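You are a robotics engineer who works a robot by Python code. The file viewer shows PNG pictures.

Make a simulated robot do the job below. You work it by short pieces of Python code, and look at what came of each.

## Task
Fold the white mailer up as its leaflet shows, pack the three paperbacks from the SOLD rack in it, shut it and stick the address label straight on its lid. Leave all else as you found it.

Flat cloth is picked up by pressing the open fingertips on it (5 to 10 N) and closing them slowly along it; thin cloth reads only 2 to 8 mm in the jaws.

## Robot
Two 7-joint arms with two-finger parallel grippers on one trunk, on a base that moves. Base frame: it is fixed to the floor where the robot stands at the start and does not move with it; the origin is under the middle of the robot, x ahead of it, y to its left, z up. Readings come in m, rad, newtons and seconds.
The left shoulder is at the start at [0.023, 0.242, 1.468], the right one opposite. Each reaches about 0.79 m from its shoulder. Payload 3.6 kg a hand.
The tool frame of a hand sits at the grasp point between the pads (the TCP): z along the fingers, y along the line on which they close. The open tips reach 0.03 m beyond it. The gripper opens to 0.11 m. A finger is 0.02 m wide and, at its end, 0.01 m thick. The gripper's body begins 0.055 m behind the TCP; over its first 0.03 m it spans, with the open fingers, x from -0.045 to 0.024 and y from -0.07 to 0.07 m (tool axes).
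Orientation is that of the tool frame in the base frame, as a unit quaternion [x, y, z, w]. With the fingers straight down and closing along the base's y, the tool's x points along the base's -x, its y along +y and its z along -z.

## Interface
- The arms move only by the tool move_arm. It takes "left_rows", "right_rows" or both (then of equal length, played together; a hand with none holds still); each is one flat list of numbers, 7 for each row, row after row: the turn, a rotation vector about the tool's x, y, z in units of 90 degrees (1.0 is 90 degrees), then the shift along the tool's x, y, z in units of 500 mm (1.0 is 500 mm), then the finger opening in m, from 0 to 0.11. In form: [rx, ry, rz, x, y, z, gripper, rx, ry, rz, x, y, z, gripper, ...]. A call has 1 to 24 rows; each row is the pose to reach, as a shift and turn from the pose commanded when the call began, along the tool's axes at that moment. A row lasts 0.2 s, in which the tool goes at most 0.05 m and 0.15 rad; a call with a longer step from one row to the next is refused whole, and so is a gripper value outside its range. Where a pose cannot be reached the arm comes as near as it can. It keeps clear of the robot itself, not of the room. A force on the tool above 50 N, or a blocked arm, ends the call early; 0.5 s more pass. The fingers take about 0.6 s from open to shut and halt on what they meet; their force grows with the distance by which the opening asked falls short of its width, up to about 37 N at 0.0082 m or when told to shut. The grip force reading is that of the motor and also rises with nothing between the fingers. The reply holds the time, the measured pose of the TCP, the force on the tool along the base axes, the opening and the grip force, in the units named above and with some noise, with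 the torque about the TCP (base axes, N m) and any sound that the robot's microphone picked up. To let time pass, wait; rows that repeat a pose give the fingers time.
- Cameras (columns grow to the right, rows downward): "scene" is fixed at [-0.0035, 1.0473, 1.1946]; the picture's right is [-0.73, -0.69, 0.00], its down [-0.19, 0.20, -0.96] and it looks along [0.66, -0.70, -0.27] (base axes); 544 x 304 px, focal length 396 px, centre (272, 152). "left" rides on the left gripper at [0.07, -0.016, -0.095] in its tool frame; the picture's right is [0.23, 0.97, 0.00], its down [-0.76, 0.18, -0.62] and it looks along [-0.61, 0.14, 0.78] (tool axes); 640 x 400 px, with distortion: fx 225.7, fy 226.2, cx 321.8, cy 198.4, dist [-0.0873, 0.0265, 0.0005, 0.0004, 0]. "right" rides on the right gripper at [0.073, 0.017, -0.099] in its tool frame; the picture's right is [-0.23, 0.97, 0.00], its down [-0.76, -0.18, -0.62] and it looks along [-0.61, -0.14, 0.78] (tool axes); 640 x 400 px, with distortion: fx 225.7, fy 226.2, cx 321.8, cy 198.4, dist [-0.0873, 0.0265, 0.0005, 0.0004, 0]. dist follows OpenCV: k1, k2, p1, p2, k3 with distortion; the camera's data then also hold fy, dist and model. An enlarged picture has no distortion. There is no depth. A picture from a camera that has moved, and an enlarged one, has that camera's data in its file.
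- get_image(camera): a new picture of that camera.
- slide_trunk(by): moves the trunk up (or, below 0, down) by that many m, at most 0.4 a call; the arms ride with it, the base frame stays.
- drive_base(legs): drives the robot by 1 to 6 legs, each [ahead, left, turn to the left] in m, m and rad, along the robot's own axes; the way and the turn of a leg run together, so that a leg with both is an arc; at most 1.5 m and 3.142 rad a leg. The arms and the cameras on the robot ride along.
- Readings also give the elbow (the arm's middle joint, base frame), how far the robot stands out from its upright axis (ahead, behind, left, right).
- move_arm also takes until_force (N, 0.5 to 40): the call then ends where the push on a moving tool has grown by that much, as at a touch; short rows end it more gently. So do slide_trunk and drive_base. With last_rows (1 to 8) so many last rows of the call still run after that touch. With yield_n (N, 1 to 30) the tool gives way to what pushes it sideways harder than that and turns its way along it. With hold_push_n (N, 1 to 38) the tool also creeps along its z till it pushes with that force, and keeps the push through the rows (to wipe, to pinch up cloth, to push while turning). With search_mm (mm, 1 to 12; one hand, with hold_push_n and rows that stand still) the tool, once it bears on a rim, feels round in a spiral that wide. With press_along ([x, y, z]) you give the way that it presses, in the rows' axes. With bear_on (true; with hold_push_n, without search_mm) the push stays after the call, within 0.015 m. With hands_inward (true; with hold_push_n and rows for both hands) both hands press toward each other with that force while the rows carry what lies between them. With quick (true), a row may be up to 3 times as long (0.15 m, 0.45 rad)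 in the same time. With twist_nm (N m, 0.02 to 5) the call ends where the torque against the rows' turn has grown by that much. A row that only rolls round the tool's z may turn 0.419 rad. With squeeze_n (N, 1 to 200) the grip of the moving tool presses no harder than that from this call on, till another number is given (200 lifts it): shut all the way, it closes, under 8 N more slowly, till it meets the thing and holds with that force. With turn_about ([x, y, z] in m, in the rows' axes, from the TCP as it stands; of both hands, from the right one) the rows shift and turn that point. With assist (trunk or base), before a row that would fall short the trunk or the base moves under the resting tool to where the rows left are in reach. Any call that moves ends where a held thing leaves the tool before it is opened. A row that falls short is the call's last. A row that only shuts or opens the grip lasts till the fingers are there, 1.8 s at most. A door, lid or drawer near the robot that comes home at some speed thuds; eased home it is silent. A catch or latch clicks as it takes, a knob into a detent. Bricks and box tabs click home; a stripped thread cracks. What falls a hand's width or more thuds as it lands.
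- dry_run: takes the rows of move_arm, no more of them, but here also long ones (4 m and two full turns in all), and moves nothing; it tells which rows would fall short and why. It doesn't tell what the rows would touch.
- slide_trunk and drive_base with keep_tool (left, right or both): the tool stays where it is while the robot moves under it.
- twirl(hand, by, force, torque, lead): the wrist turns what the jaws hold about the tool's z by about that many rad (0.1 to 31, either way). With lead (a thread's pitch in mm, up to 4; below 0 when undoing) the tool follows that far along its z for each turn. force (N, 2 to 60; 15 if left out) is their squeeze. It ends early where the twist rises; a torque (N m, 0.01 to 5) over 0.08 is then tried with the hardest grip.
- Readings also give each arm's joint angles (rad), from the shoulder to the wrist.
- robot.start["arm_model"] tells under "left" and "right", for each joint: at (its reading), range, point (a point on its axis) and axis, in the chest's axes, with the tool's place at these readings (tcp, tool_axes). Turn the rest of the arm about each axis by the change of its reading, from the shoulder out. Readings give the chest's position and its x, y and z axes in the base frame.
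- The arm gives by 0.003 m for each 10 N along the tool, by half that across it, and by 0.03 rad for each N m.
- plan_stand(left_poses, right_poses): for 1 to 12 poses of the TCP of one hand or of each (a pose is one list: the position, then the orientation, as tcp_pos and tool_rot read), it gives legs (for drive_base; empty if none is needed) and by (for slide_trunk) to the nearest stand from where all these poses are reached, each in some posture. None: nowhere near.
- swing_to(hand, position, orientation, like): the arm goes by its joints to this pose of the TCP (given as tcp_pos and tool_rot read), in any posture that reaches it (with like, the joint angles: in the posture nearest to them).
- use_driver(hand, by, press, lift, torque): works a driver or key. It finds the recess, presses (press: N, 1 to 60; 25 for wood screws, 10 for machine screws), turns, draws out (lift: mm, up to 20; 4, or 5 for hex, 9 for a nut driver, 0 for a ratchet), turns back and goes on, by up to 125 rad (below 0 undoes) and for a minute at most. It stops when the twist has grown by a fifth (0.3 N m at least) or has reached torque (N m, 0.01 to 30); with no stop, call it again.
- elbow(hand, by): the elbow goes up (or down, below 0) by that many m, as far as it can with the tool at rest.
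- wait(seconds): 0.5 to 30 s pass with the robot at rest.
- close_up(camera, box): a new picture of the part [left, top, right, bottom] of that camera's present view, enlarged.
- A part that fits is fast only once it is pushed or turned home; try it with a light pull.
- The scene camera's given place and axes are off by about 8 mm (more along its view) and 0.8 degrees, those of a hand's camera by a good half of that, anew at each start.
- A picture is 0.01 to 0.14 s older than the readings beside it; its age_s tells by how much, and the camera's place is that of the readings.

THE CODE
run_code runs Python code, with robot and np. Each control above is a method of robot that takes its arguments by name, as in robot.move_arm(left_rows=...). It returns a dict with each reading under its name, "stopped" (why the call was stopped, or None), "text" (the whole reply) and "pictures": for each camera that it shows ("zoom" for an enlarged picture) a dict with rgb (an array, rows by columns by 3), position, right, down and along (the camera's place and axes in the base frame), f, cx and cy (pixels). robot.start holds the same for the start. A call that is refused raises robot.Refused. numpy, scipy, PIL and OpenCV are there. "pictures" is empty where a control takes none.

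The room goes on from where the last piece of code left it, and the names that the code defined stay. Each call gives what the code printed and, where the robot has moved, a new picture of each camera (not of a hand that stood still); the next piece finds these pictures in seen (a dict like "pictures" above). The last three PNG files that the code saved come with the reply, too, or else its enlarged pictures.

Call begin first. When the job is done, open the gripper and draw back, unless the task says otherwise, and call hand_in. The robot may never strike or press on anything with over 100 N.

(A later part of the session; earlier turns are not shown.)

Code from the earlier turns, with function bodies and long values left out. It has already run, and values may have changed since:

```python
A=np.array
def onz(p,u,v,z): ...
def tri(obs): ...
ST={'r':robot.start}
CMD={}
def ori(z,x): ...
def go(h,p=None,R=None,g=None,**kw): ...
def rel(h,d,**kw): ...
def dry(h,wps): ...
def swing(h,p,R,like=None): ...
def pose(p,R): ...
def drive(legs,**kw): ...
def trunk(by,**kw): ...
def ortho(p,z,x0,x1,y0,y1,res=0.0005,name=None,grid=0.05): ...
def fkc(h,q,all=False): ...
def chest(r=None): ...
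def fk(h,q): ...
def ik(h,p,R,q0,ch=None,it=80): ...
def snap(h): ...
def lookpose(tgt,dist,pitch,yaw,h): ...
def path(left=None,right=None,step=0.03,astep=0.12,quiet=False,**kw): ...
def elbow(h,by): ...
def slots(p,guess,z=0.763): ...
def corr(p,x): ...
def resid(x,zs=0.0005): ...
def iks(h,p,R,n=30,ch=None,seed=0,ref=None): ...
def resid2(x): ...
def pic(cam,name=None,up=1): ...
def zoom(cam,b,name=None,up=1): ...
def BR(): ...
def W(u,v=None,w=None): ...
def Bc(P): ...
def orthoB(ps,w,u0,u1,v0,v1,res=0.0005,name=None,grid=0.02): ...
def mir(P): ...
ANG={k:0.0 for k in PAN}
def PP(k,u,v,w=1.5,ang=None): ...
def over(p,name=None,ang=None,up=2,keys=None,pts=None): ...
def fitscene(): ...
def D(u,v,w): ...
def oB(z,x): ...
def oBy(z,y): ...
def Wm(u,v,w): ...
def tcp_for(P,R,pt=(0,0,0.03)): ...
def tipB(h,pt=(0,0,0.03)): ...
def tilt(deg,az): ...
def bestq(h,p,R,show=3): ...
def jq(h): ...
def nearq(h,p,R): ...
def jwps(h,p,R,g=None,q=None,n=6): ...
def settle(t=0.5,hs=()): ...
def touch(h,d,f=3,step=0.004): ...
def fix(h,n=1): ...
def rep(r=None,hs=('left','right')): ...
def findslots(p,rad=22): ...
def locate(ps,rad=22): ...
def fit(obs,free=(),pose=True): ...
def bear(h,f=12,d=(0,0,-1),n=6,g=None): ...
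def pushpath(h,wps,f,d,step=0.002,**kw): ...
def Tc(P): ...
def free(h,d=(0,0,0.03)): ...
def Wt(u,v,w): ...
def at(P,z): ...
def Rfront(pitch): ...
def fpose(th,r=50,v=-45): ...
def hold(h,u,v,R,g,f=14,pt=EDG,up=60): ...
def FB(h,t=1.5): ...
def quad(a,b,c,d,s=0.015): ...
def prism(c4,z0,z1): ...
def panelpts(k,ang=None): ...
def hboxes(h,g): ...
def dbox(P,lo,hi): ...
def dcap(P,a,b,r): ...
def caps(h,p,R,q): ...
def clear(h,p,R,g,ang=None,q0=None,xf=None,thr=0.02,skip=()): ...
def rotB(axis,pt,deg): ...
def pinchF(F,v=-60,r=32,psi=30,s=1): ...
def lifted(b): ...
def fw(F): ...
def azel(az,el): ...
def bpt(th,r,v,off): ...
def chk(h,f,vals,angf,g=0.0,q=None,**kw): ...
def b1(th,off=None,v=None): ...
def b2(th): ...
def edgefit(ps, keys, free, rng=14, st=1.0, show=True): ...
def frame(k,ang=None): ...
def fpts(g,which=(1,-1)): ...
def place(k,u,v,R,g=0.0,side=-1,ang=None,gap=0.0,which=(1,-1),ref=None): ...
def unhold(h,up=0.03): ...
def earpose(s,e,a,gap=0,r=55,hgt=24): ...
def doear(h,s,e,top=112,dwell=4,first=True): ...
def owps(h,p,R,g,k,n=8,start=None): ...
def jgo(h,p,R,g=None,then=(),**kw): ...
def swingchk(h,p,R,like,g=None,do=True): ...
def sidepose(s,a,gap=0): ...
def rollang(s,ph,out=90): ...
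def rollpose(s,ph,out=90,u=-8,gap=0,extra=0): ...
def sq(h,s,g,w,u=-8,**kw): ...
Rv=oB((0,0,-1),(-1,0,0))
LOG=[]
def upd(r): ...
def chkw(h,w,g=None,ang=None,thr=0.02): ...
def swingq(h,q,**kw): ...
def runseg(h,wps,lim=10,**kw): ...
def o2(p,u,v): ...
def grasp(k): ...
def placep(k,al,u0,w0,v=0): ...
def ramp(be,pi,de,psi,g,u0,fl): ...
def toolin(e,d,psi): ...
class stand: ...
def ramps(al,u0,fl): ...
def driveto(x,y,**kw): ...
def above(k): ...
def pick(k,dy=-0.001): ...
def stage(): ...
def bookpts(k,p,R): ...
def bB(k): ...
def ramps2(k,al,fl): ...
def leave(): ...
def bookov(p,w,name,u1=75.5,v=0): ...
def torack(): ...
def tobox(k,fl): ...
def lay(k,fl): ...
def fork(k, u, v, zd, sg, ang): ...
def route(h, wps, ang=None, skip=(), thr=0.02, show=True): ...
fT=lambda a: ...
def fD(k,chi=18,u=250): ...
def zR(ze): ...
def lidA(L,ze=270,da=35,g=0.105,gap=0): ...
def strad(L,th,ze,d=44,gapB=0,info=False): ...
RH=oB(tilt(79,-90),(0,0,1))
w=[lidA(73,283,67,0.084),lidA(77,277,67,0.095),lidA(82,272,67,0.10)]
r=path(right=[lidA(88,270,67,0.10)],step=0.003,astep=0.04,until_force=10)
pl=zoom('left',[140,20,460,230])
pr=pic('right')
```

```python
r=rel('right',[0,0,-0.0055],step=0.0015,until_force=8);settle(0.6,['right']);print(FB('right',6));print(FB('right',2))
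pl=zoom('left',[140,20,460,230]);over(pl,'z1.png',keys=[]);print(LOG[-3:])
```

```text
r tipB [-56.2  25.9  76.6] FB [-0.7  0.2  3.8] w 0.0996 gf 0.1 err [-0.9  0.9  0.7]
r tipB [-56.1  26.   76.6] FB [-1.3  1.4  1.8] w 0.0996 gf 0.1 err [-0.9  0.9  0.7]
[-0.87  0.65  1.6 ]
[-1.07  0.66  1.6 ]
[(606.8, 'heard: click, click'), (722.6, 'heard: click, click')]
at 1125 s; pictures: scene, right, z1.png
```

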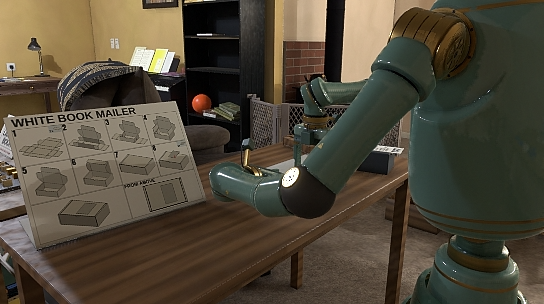

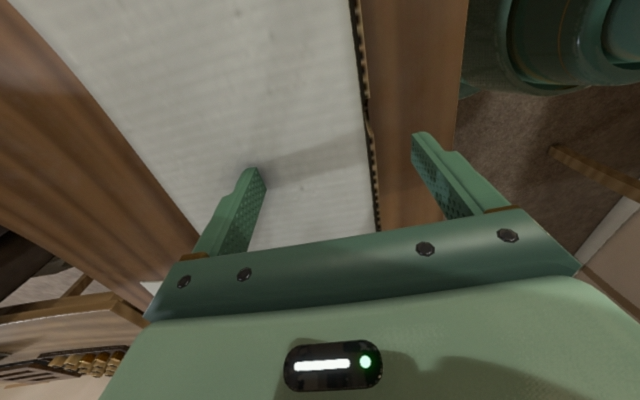

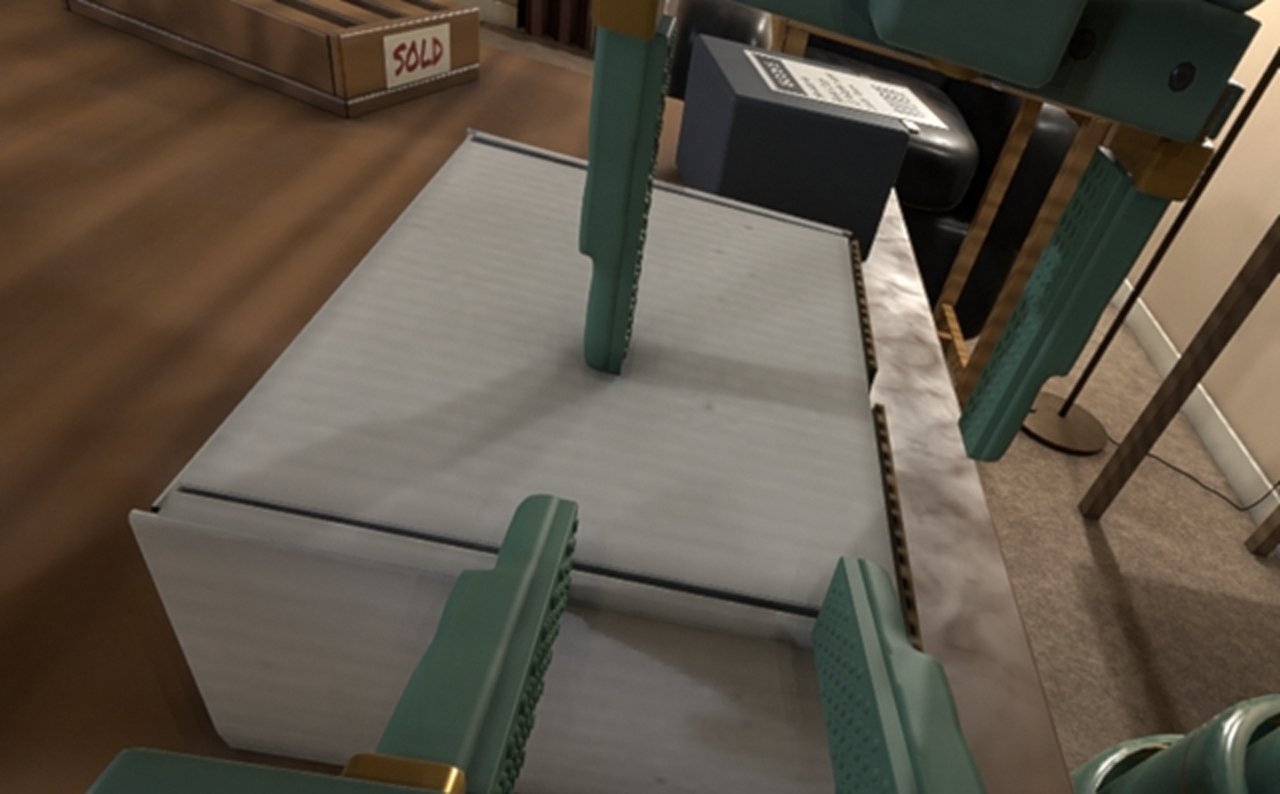

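```python
rel('right',[0,0,0.012],step=0.0015,quiet=True);settle(1.0,['right']);a=zoom('left',[140,20,460,230],'z0.png',2)
rel('right',[0,0,0.04],step=0.01,quiet=True);settle(8.0,['right']);b=zoom('left',[140,20,460,230],'z1.png',2)
```

```text
r tipB [-54.6  26.2  88.6] FB [0.5 0.4 0.4] w 0.0997 gf 0.1 err [0.7 1.3 0.7]
r tipB [-55.7  24.2 126. ] FB [-0.9  0.4  0.6] w 0.0997 gf 0.2 err [-0.3 -0.8 -1.9]
at 1137 s; pictures: scene, right, z0.png, z1.png
```

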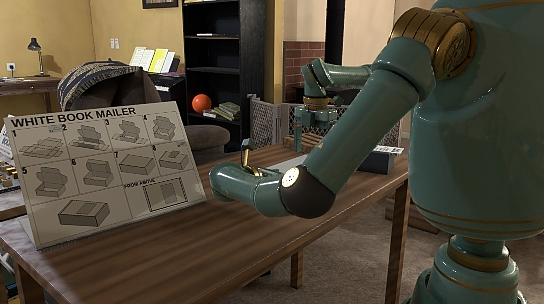

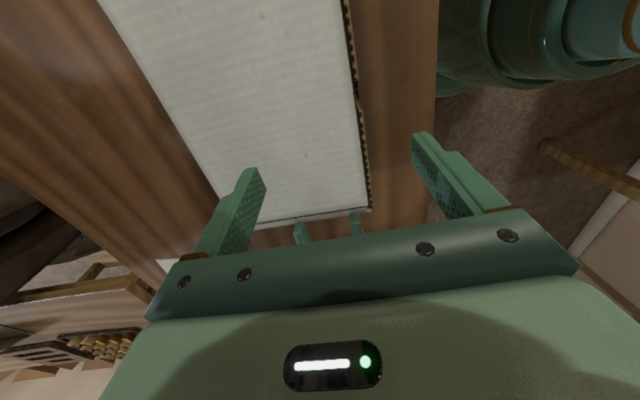

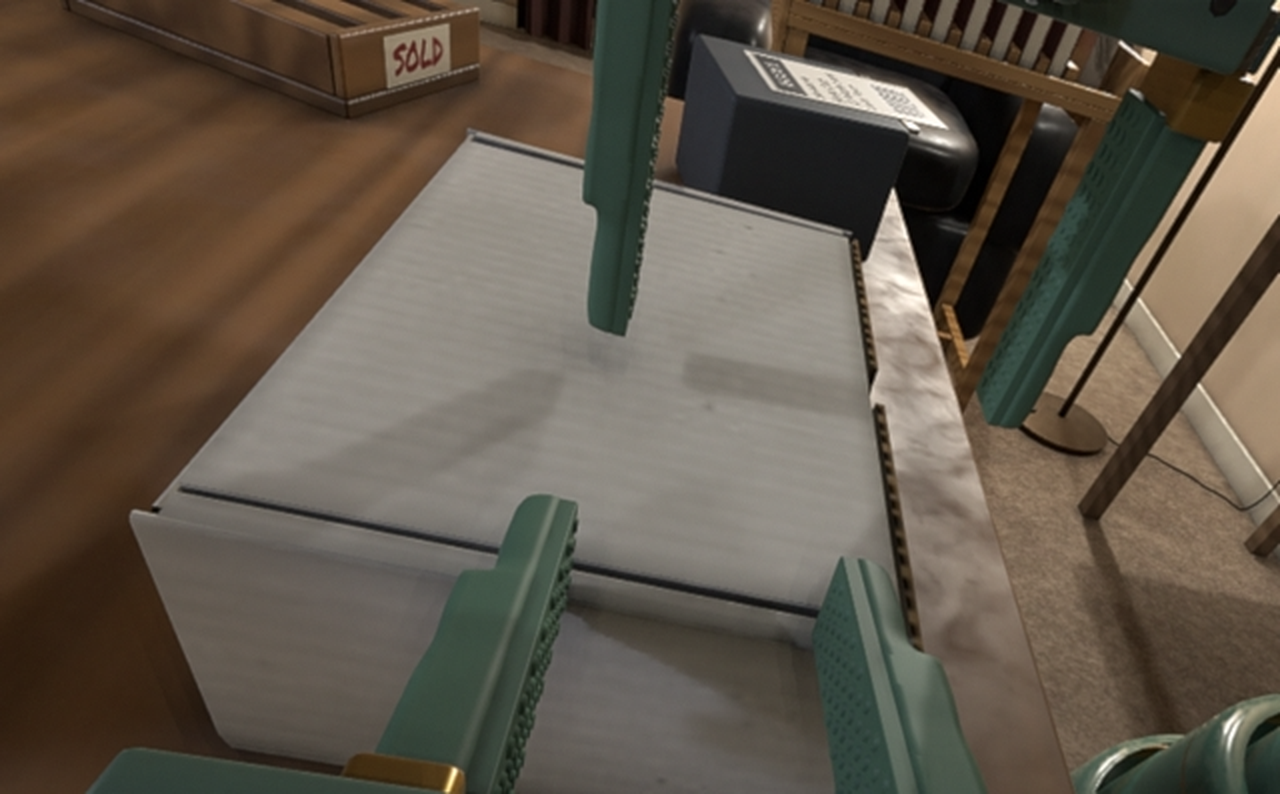

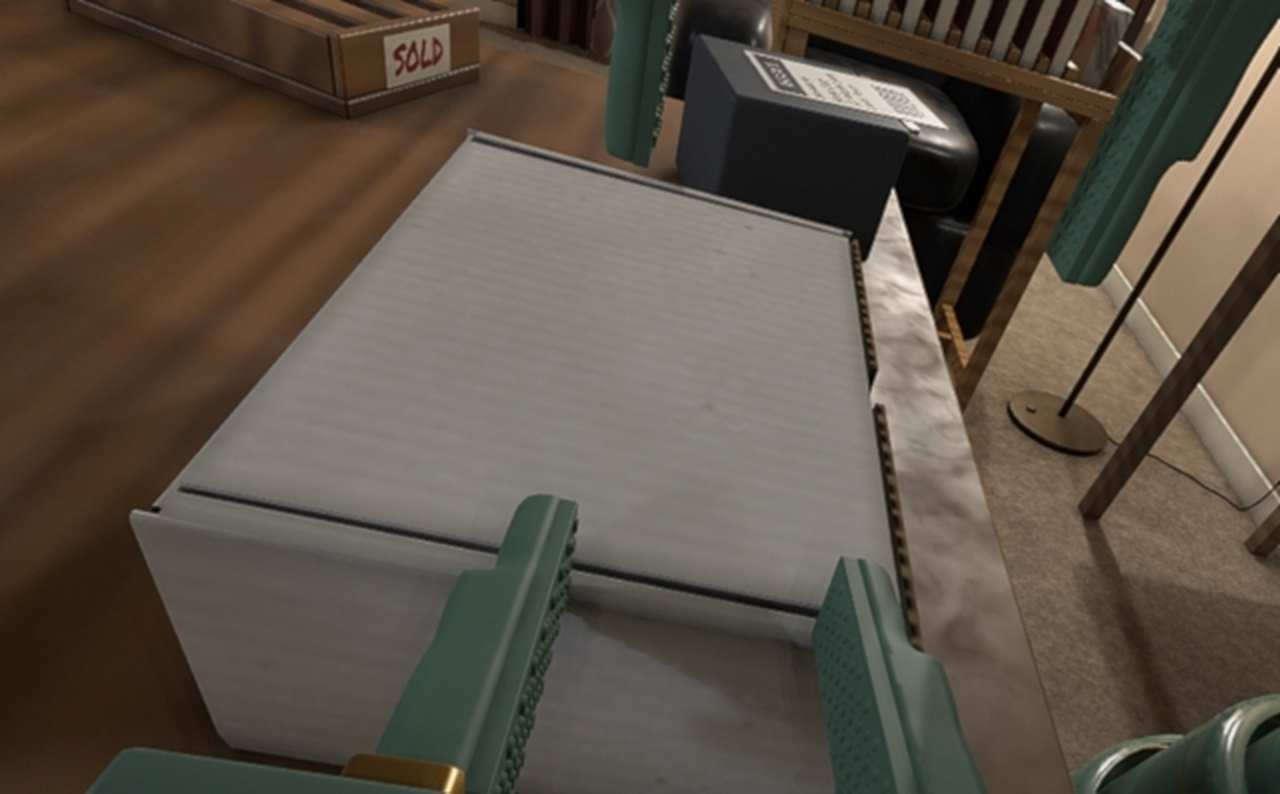

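```python
ANG.update(B=90,lid=90,tuck=90,dL=90,dR=90)
unhold('left',0.02)
wL,bad=route('left',[(CMD['left'][0]+D(0,0.04,0.08),RH,0.05)]);assert not bad;path(left=wL,quiet=True)
rel('right',[0,0,0.06],quiet=True)
driveto(0.16,-0.02,keep_tool='both');rep();print(jq('left').round(2),jq('right').round(2))
print(Rv.as_matrix().round(2))
LC=A([0.638,-0.192,0.833])
Rl=ori(azel(16.5,65),-A([np.cos(np.radians(16.5)),np.sin(np.radians(16.5)),0]))
print(Rl.as_matrix().round(2))
```

```text
l tipB [-31.5 117.4  85.6] FB [ 0.1 -0.3  2.8] w 0.0497 gf 0.1 err [0. 0. 0.]
end q [ 0.44  0.88 -0.41  1.64  2.69 -1.44  2.08] [] every row is in reach
stand [0.1816, 0.0341, -0.006] None
l tipB [-31.8 156.  183.7] FB [-0.2  0.1  0.3] w 0.0497 gf 0.1 err [0. 0. 0.]
r tipB [-53.2  25.7 186.3] FB [-0.3  0.3 -0.2] w 0.0997 gf 0.1 err [0. 0. 0.]
  >> ['cut short: leg 1']
[ 0.59  0.83 -0.3   1.23  2.86 -1.92  2.19] [ 1.54 -0.36 -1.37  0.91  1.96 -2.06  0.3 ]
[[-1.   -0.05  0.  ]
 [-0.05  1.    0.  ]
 [-0.    0.   -1.  ]]
[[-0.87 -0.28  0.41]
 [-0.26  0.96  0.12]
 [-0.42 -0.   -0.91]]
at 1145 s; pictures: scene, right, left
```

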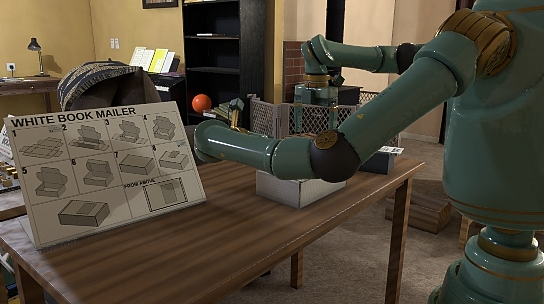

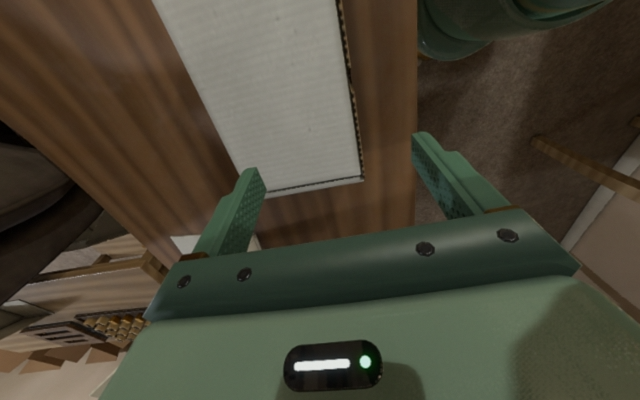

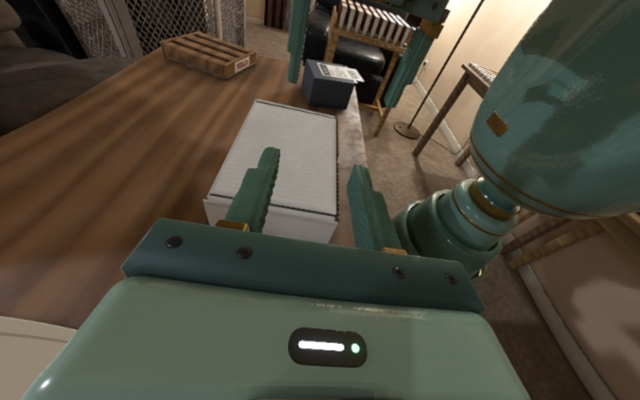

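```python
Rk=oB(tilt(20,-30),(-1,0,0))
wL,bad=route('left',[(Wm(-70,170,230),Rk,0.0)]);assert not [b for b in bad if any('lim' not in s for s in b[1])];path(left=wL,step=0.04,astep=0.14,quiet=True)
pl_=LC+A([-0.02,-0.005,0.09])
wR,bad=route('right',[(pl_+[0,0,0.04],Rl,0.09),(pl_,Rl,0.09)]);assert not [b for b in bad if any('lim' not in s for s in b[1])];path(right=wR,step=0.04,astep=0.14,quiet=True)
driveto(0.12,0.03,keep_tool='both');settle(0.6);rep();print(jq('left').round(2),jq('right').round(2))
pa=pic('right');za=zoom('right',[200,0,460,200],'z0.png',2)
```

```text
end q [ 0.68  0.98 -0.37  2.17  1.87 -2.1   1.56] [] every row is in reach
end q [ 1.21  1.11 -1.36  2.29  1.33 -1.49  1.36] [] every row is in reach
stand [0.1204, 0.0315, 0.005] None
l tipB [-59.9 164.7 203.2] FB [ 0.8 -0.1 -0.1] w 0.0 gf 0.0 err [0. 0. 0.]
r tipB [-100.  -358.9  136.8] FB [ 0.2 -0.  -0.4] w 0.0896 gf 0.1 err [-0.2  0.1  0.1]
[ 0.84  0.82 -0.43  1.91  1.83 -2.19  1.46] [ 1.27  1.   -1.35  2.06  1.39 -1.46  1.25]
at 1157 s; pictures: scene, right, left, z0.png
```

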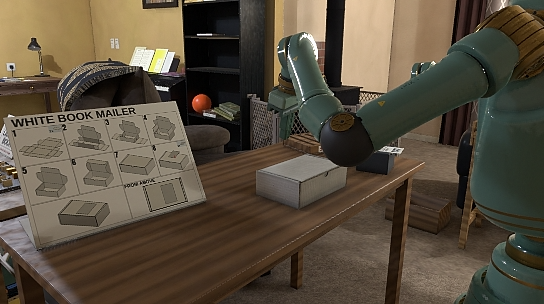

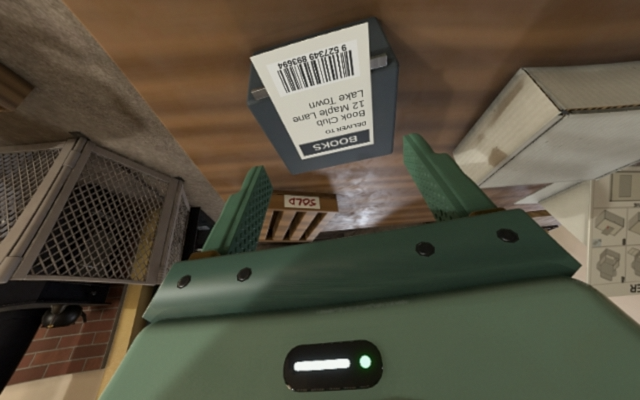

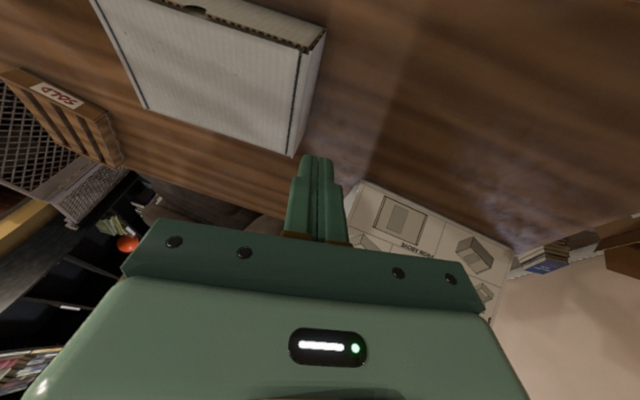

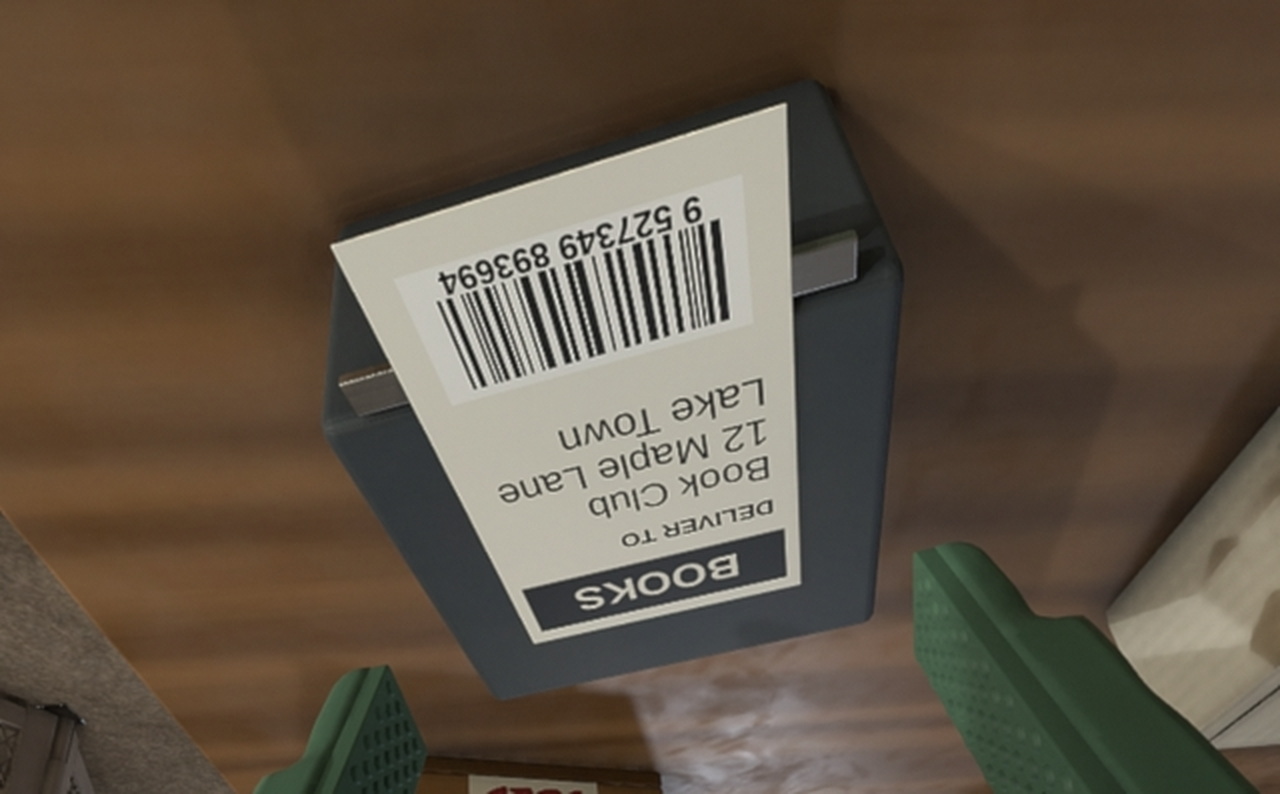

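```python
e=azel(16.5,0)
Rl2=ori(azel(16.5,30),A([0,0,-1.]))
p2=A([0.583,-0.208,0.833])-e*0.04+[0,0,0.05]
wR,bad=route('right',[(p2,Rl2,0.09)])
if not [b for b in bad if any('lim' not in s for s in b[1])]:
    path(right=wR,step=0.03,astep=0.12,quiet=True);settle(0.7,['right'])
    pb=pic('right');zb=zoom('right',[200,0,460,200],'z0.png',2);zs=zoom('scene',[360,135,420,175],'z1.png',2)
```

```text
end q [ 0.65  1.28 -1.32  2.32 -0.11 -0.93  1.79] [] every row is in reach
r tipB [-160.2 -372.9  107.3] FB [-0.1  0.2 -0.1] w 0.0896 gf 0.0 err [-0.   1.3 -0.7]
at 1159 s; pictures: scene, right, z0.png, z1.png
```

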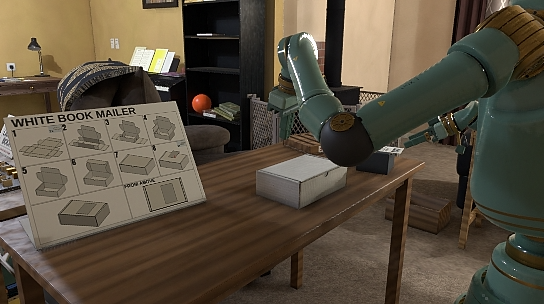

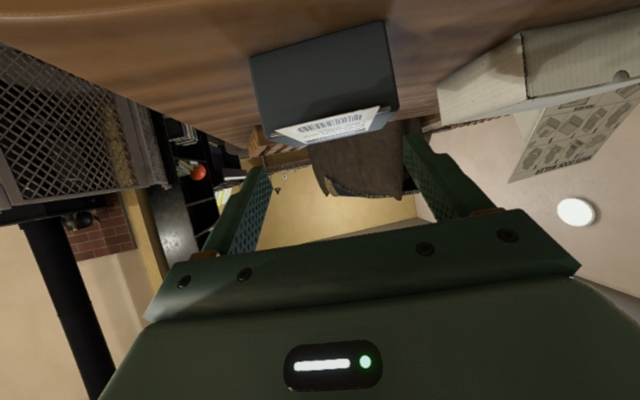

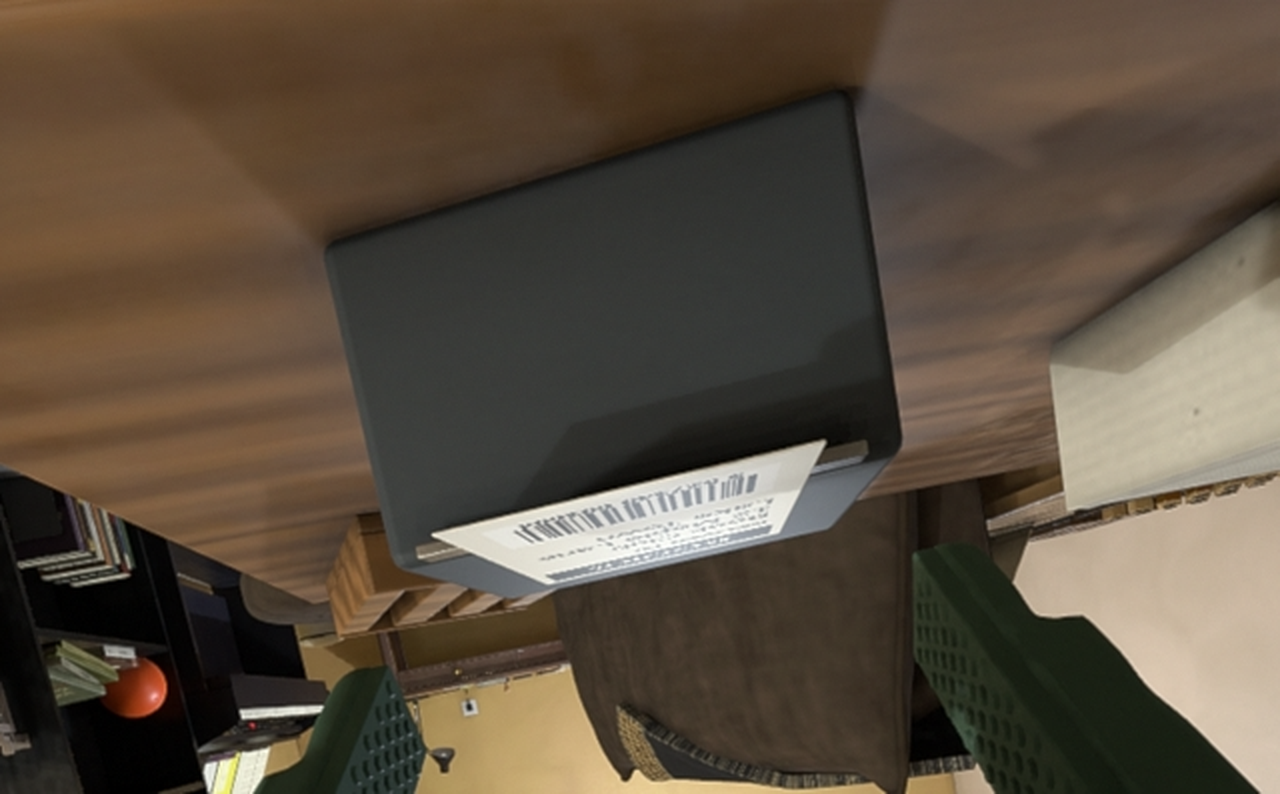

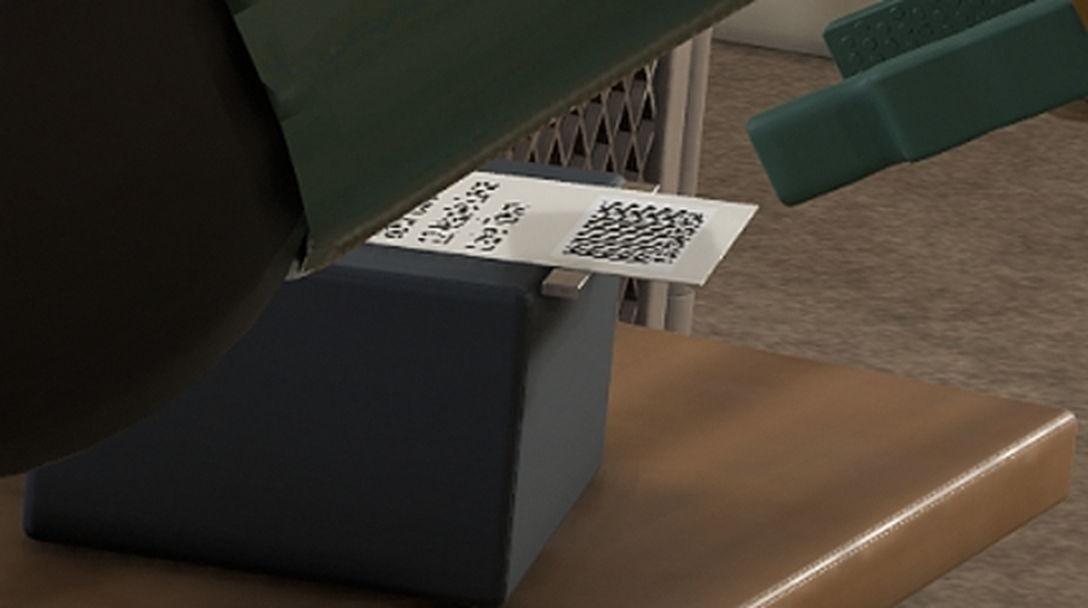

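```python
o={'nearL':((786,103),(826,439)),'nearR':((331,244),(431,532)),'farL':((801,583),(781,533)),'farR':((534,644),(548,584)),'barL':((858,236),(867,445)),'barR':((339,385),(416,552))}
LP={}
for k,(a,b) in o.items():
    X,res=tri([o2(za,*a),o2(zb,*b)]);LP[k]=X;print(k,X.round(4),res)
zl=np.mean([LP[k][2] for k in ('nearL','nearR')])
Q={k:onz(*o2(za,*o[k][0]),zl) for k in o};print({k:v.round(4) for k,v in Q.items()})
eL=(Q['farL']-Q['nearL']+Q['farR']-Q['nearR'])/2;nL=(Q['nearL']-Q['nearR']+Q['farL']-Q['farR'])/2
print(np.linalg.norm(eL),np.degrees(np.arctan2(eL[1],eL[0])),np.linalg.norm(nL),np.degrees(np.arctan2(nL[1],nL[0]))-90)
eL/=np.linalg.norm(eL);N0=(Q['nearL']+Q['nearR'])/2;print(N0,[(LP[k]-N0)@eL for k in ('barL','barR')])
print(tri([o2(zs,704,284),o2(za,786,103)]),tri([o2(zs,757,207),o2(za,331,244)]))
```

```text
nearL [ 0.5707 -0.1722  0.8368] [0.0001, 0.0001]
nearR [ 0.5923 -0.244   0.8362] [0.0002, 0.0002]
farL [ 0.6774 -0.1397  0.8378] [0.0002, 0.0002]
farR [ 0.7002 -0.2113  0.837 ] [0.0001, 0.0001]
barL [ 0.5908 -0.1536  0.8348] [0.0003, 0.0003]
barR [ 0.6197 -0.2484  0.8344] [0.0001, 0.0001]
{'nearL': array([ 0.5707, -0.172 ,  0.8365]), 'nearR': array([ 0.5921, -0.2437,  0.8365]), 'farL': array([ 0.679 , -0.1392,  0.8365]), 'farR': array([ 0.7009, -0.2114,  0.8365]), 'barL': array([ 0.5898, -0.1541,  0.8365]), 'barR': array([ 0.6181, -0.2479,  0.8365])}
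0.11333136591467147 16.701701130360167 0.07512702197307274 16.741452855139798
[ 0.5814 -0.2079  0.8365] [np.float64(0.02459452242813099), np.float64(0.02500713029047681)]
(array([ 0.5711, -0.1717,  0.8354]), [0.0, 0.0]) (array([ 0.5934, -0.244 ,  0.8348]), [0.0004, 0.0004])
at 1159 s; pictures: none, as the robot has not moved
```

```python
N0=A([0.5815,-0.2080,0.8367]);eL=azel(16.7,0);nLv=A([-eL[1],eL[0],0])
RG=ori(eL,-nLv);GD=0.016
pG=tcp_for(N0+eL*GD,RG)
driveto(0.075,0.04,keep_tool='both')
wR,bad=route('right',[(pG-eL*0.05+[0,0,0.02],RG,0.03),(pG-eL*0.03,RG,0.024)])
print(dry('right',wR[1::2]+[(pG,RG,0.024),(pG-eL*0.03+[0,0,0.02],RG,0)]))
if not [b for b in bad if any('lim' not in s for s in b[1])]:
    path(right=wR,step=0.03,astep=0.12,quiet=True);settle(0.7,['right']);print(jq('right').round(2))
    LQ=A([N0+eL*a+nLv*b for a in (0,0.1133) for b in (-0.0376,0.0376)])
    over(zoom('right',[220,20,440,200]),'z0.png',keys=[],pts=LQ);over(zoom('scene',[360,135,440,180]),'z1.png',keys=[],pts=LQ)
```

```text
stand [0.0804, 0.0422, 0.005] None
end q [ 0.6   1.04 -1.48  1.8  -1.14 -1.11  1.13] [] every row is in reach
every row is in reach
r tipB [-161.  -374.5   76.2] FB [ 0.6 -0.3 -0.2] w 0.0239 gf 0.1 err [ 0.7 -0.3 -0.5]
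[ 0.61  1.03 -1.49  1.81 -1.12 -1.12  1.13]
at 1167 s; pictures: scene, right, z0.png, z1.png
```

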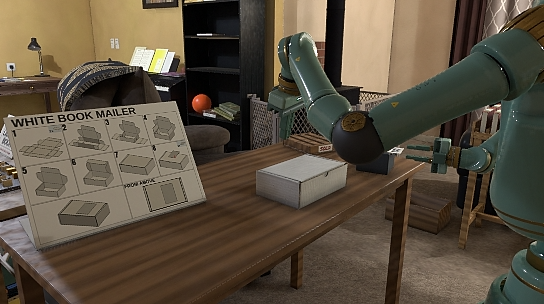

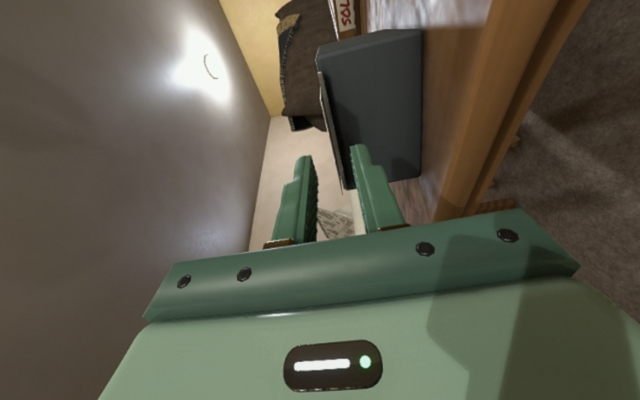

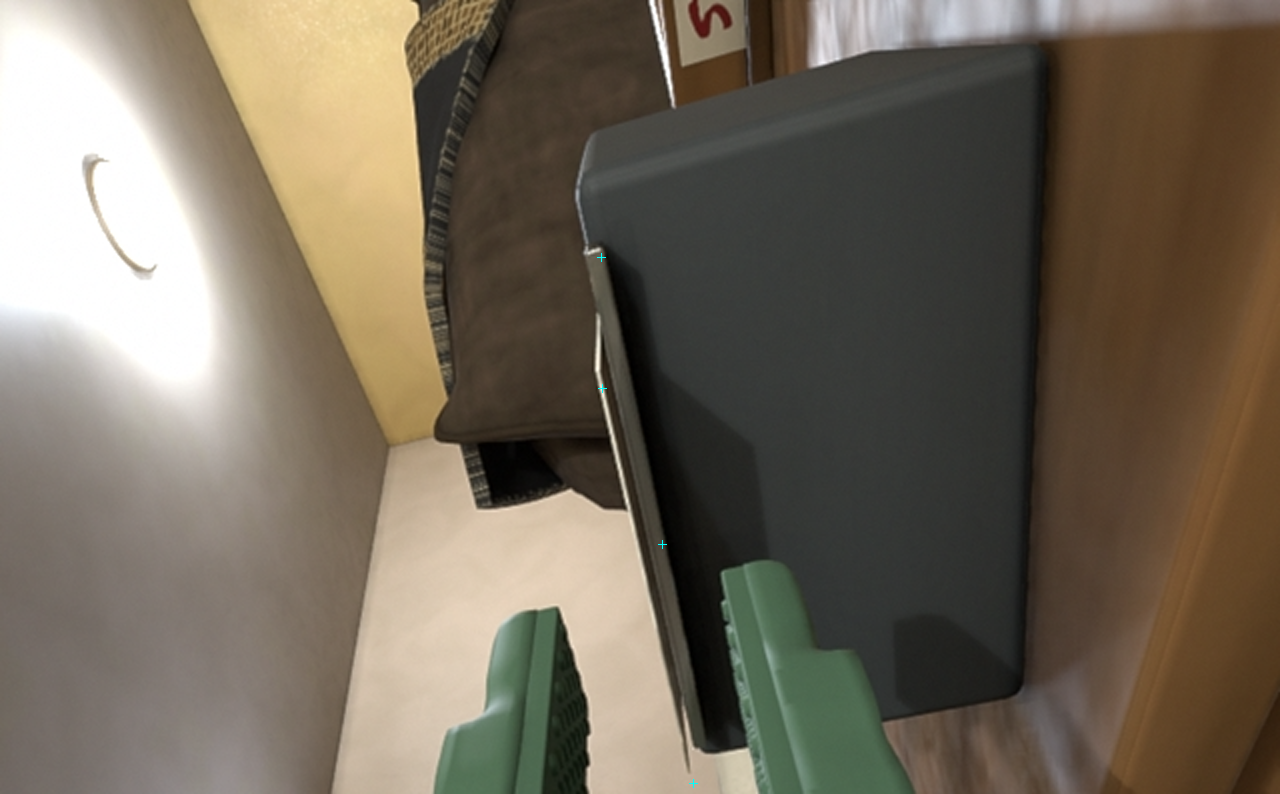

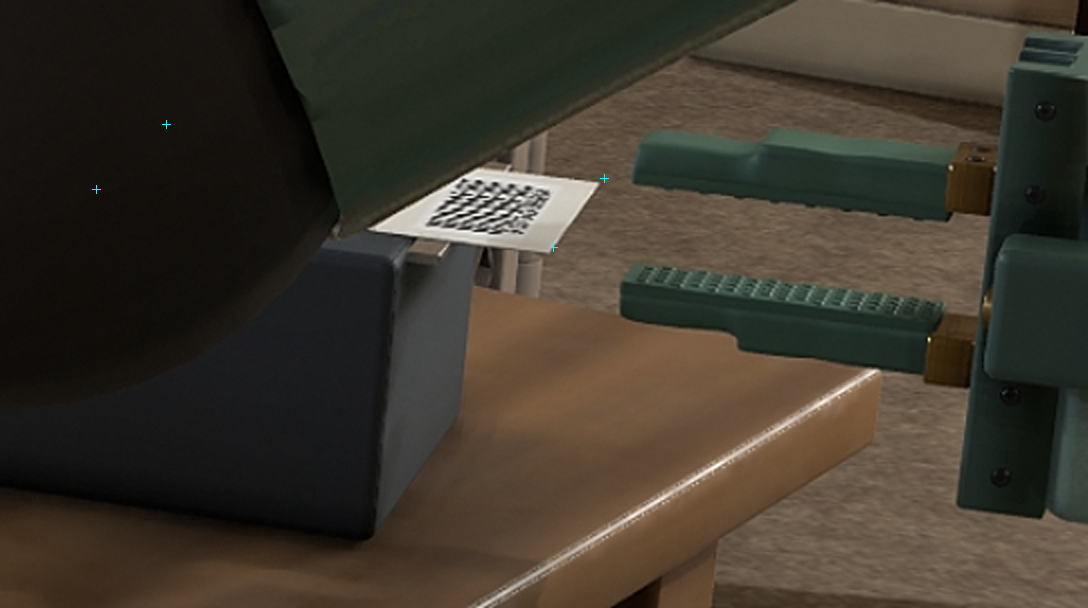

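```python
r=go('right',pG+eL*0.001,RG,0.018,step=0.006,until_force=3);assert not r['bad'];settle(0.6,['right'])
go('right',g=0.004,quiet=True);settle(0.6,['right'])
zoom('right',[270,90,400,210],'z0.png',1)
go('right',g=0.0,squeeze_n=20,quiet=True);settle(1.2,['right']);print(FB('right',1.5),ST['r']['right_ft_torque'])
zoom('scene',[360,135,440,180],'z1.png',2)
```

```text
r tipB [-131.8 -367.3   76.6] FB [-0.5  0.3 -0.1] w 0.018 gf 0.0 err [-0.2 -0.5 -0.1]
r tipB [-131.8 -367.4   76.7] FB [ 0.6 -0.4  0. ] w 0.018 gf 0.1 err [-0.2 -0.6  0. ]
r tipB [-132.6 -367.2   76.8] FB [-0.3  0.3  0.3] w 0.0103 gf 0.0 err [-1.  -0.5  0.2]
r tipB [-131.7 -367.3   77. ] FB [ 0.3 -0.4  0.1] w 0.0001 gf 23.6 err [-0.1 -0.5  0.4]
[-0.46 -1.18  0.7 ] [0.0, -0.04, 0.02]
at 1174 s; pictures: scene, right, z0.png, z1.png
```

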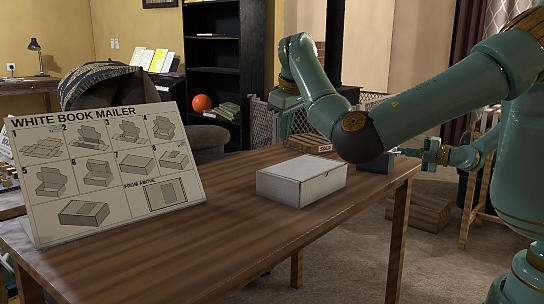

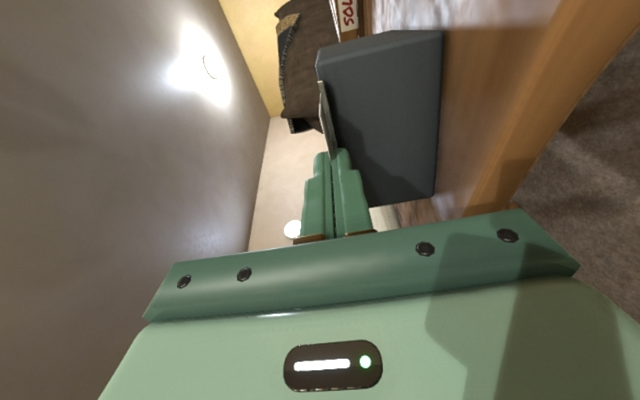

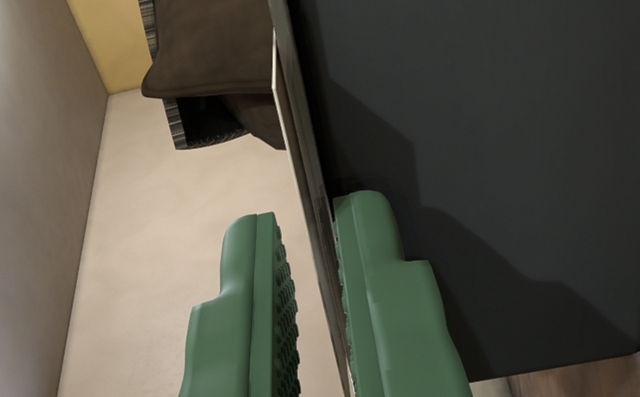

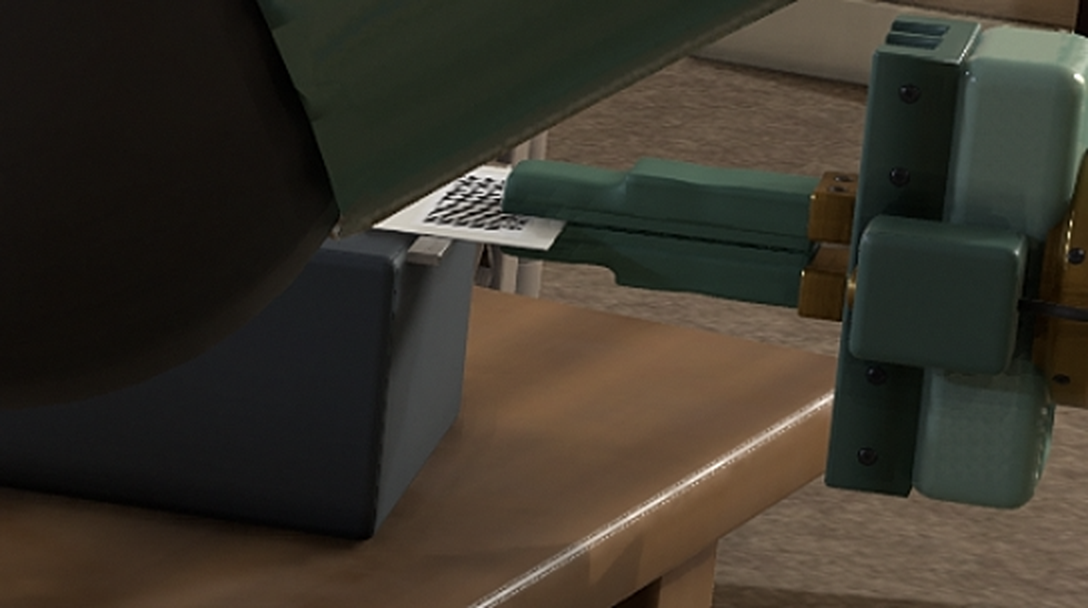

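```python
r=rel('right',A([0,0,0.006])-eL*0.003,step=0.0015,until_force=5);print(FB('right',1.0),ST['r']['right_ft_torque'],LOG[-1])
zoom('scene',[360,135,440,180],'z1.png',2);zoom('right',[220,20,440,200],'z0.png',2)
```

```text
r tipB [-134.8 -368.7   81.9] FB [-0.5  0.3  0.2] w 0.0001 gf 23.7 err [-0.3 -1.2 -0.7]
[ 0.65 -0.94  0.4 ] [0.0, -0.01, 0.02] (722.6, 'heard: click, click')
at 1176 s; pictures: scene, right, z1.png, z0.png
```

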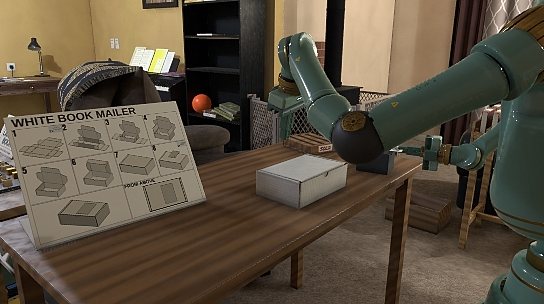

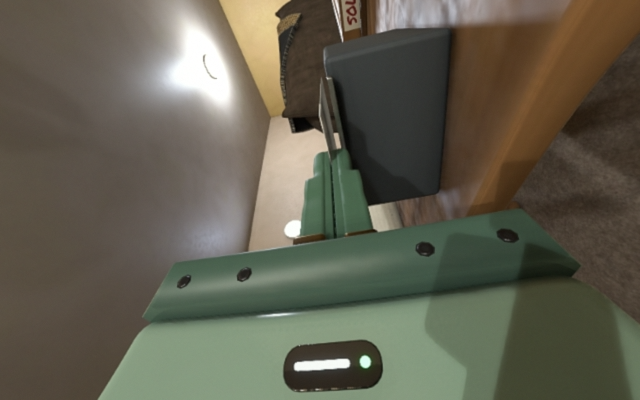

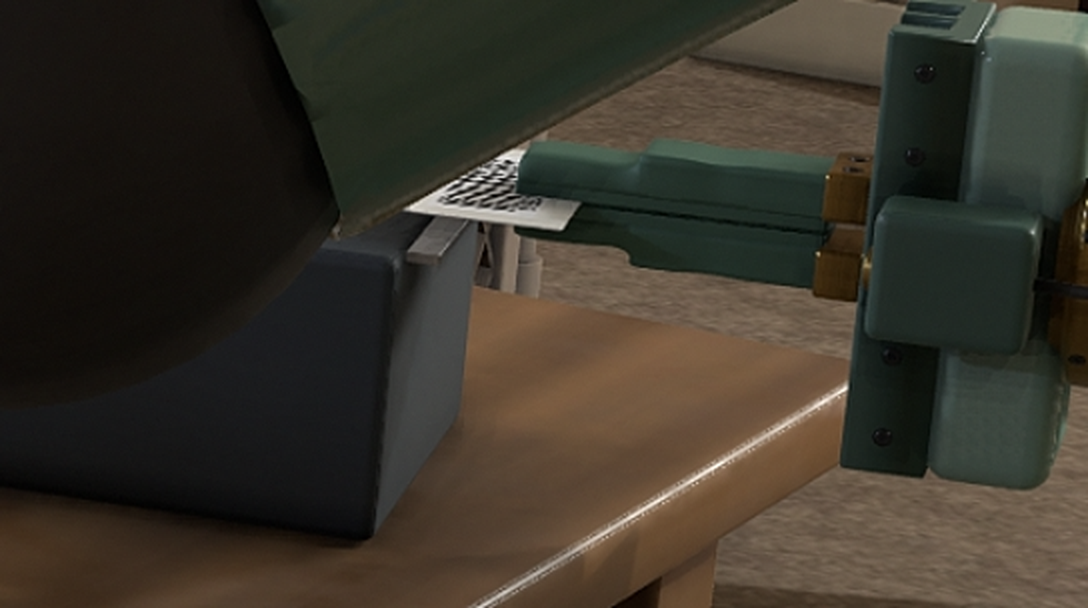

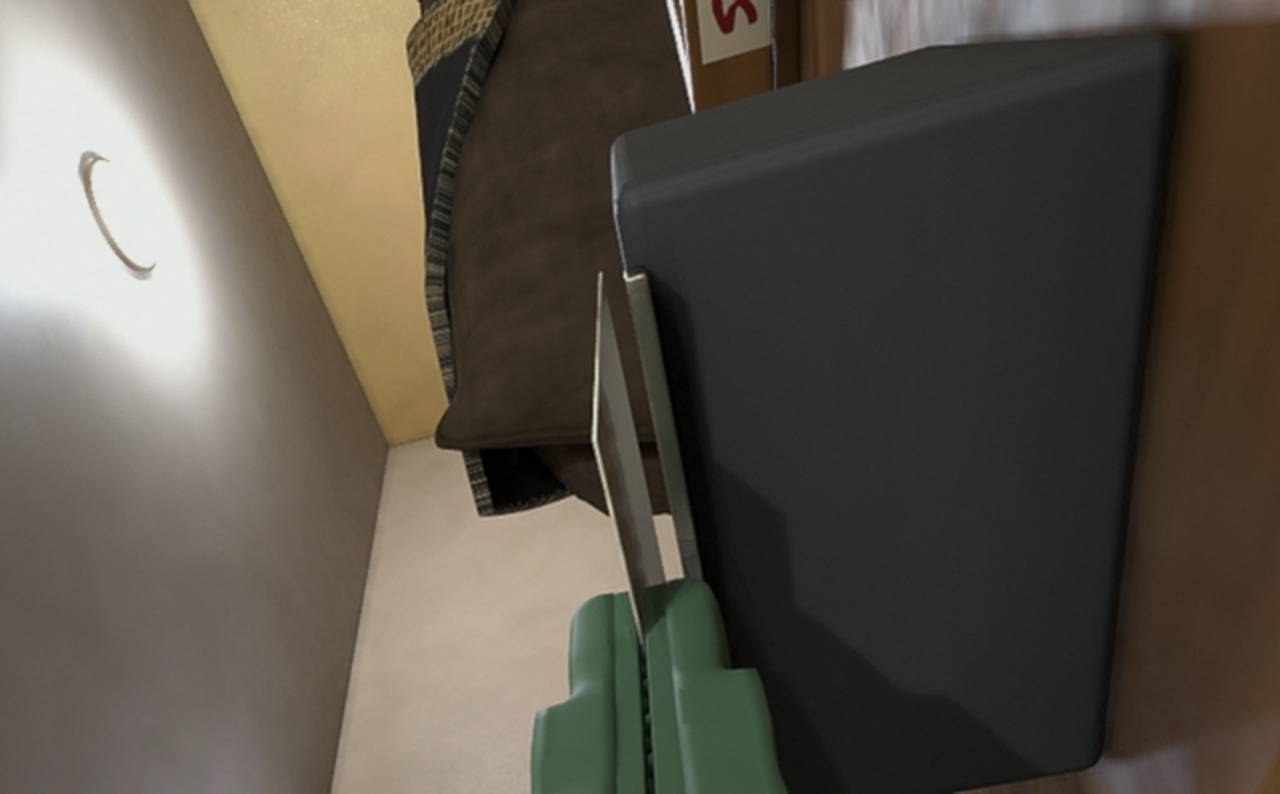

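```python
r=rel('right',A([0,0,0.09])-eL*0.01,step=0.02,quiet=True);assert not r['bad']
driveto(0.15,0.19,keep_tool='left');rep();print(jq('left').round(2),jq('right').round(2))
RV=oB((0,0,-1),(-1,0,0))
wL,bad=route('left',[(tcp_for(Wm(100,-10,190),RV),RV,0.08)])
if not bad:
    path(left=wL,step=0.04,astep=0.14,quiet=True);settle(0.8,['left'])
    pl=pic('left');zl_=zoom('left',[130,0,510,220]);orthoB(zl_,0.0768,-0.1,0.1,-0.14,0.14,res=0.00025,name='z0.png')
```

```text
stand [0.152, 0.188, -0.006] None
l tipB [-58.3 163.8 203.8] FB [-0.  -0.6 -0.3] w 0.0 gf 0.1 err [0. 0. 0.]
r tipB [ -68.8 -230.3  171.8] FB [0.3 0.5 0.5] w 0.0001 gf 23.2 err [0. 0. 0.]
[ 1.03  0.59 -0.79  2.04  1.79 -2.28  1.94] [ 0.74  1.19 -1.43  2.1  -0.88 -1.01  0.87]
end q [ 1.48 -0.28 -0.52  0.46  1.06 -2.09  1.29] [(4, ['lim[ 1.53 -0.23 -0.85  0.45  1.47 -2.02  1.29]']), (5, ['NOIK 0.058', 'lim[ 1.48 -0.28 -0.52  0.46  1.06 -2.09  1.29]'])] left hand would fall short: row 6 (row 6: the arm is stretched; short by 0.037 m and 0.052 rad; the last pose is in reach with the trunk moved by -0.2 m; with assist the robot looks for a place from which the rows are in reach)
at 1182 s; pictures: scene, right
```

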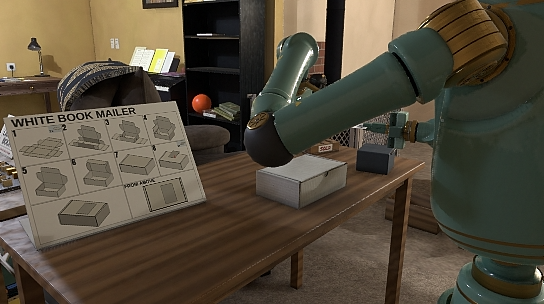

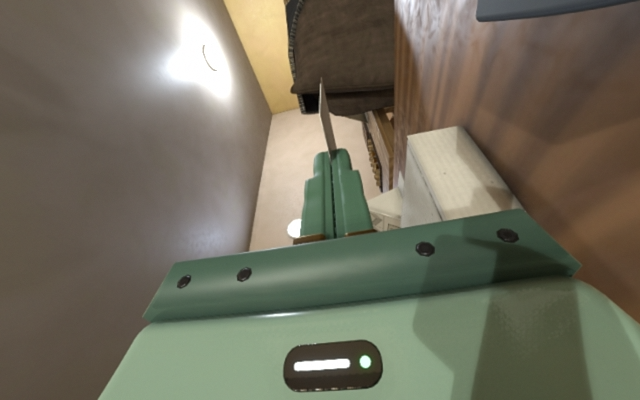

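```python
RV=oB((0,0,-1),(-1,0,0))
wL,bad=route('left',[(tcp_for(Wm(-15,5,215),RV),RV,0.11)])
if not bad:
    path(left=wL,step=0.04,astep=0.14,quiet=True);settle(0.8,['left'])
    pl=pic('left');zl_=zoom('left',[150,0,500,220]);orthoB(zl_,0.0768,-0.1,0.1,-0.14,0.14,res=0.00025,name='z0.png')
```

```text
end q [ 1.43 -0.03 -1.04  1.12  1.99 -2.43  1.98] [] every row is in reach
l tipB [-16.1   5.3 214.4] FB [ 0.4 -0.2  1.3] w 0.1101 gf 0.1 err [-1.   0.3 -0.6]
at 1184 s; pictures: scene, left, z0.png
```

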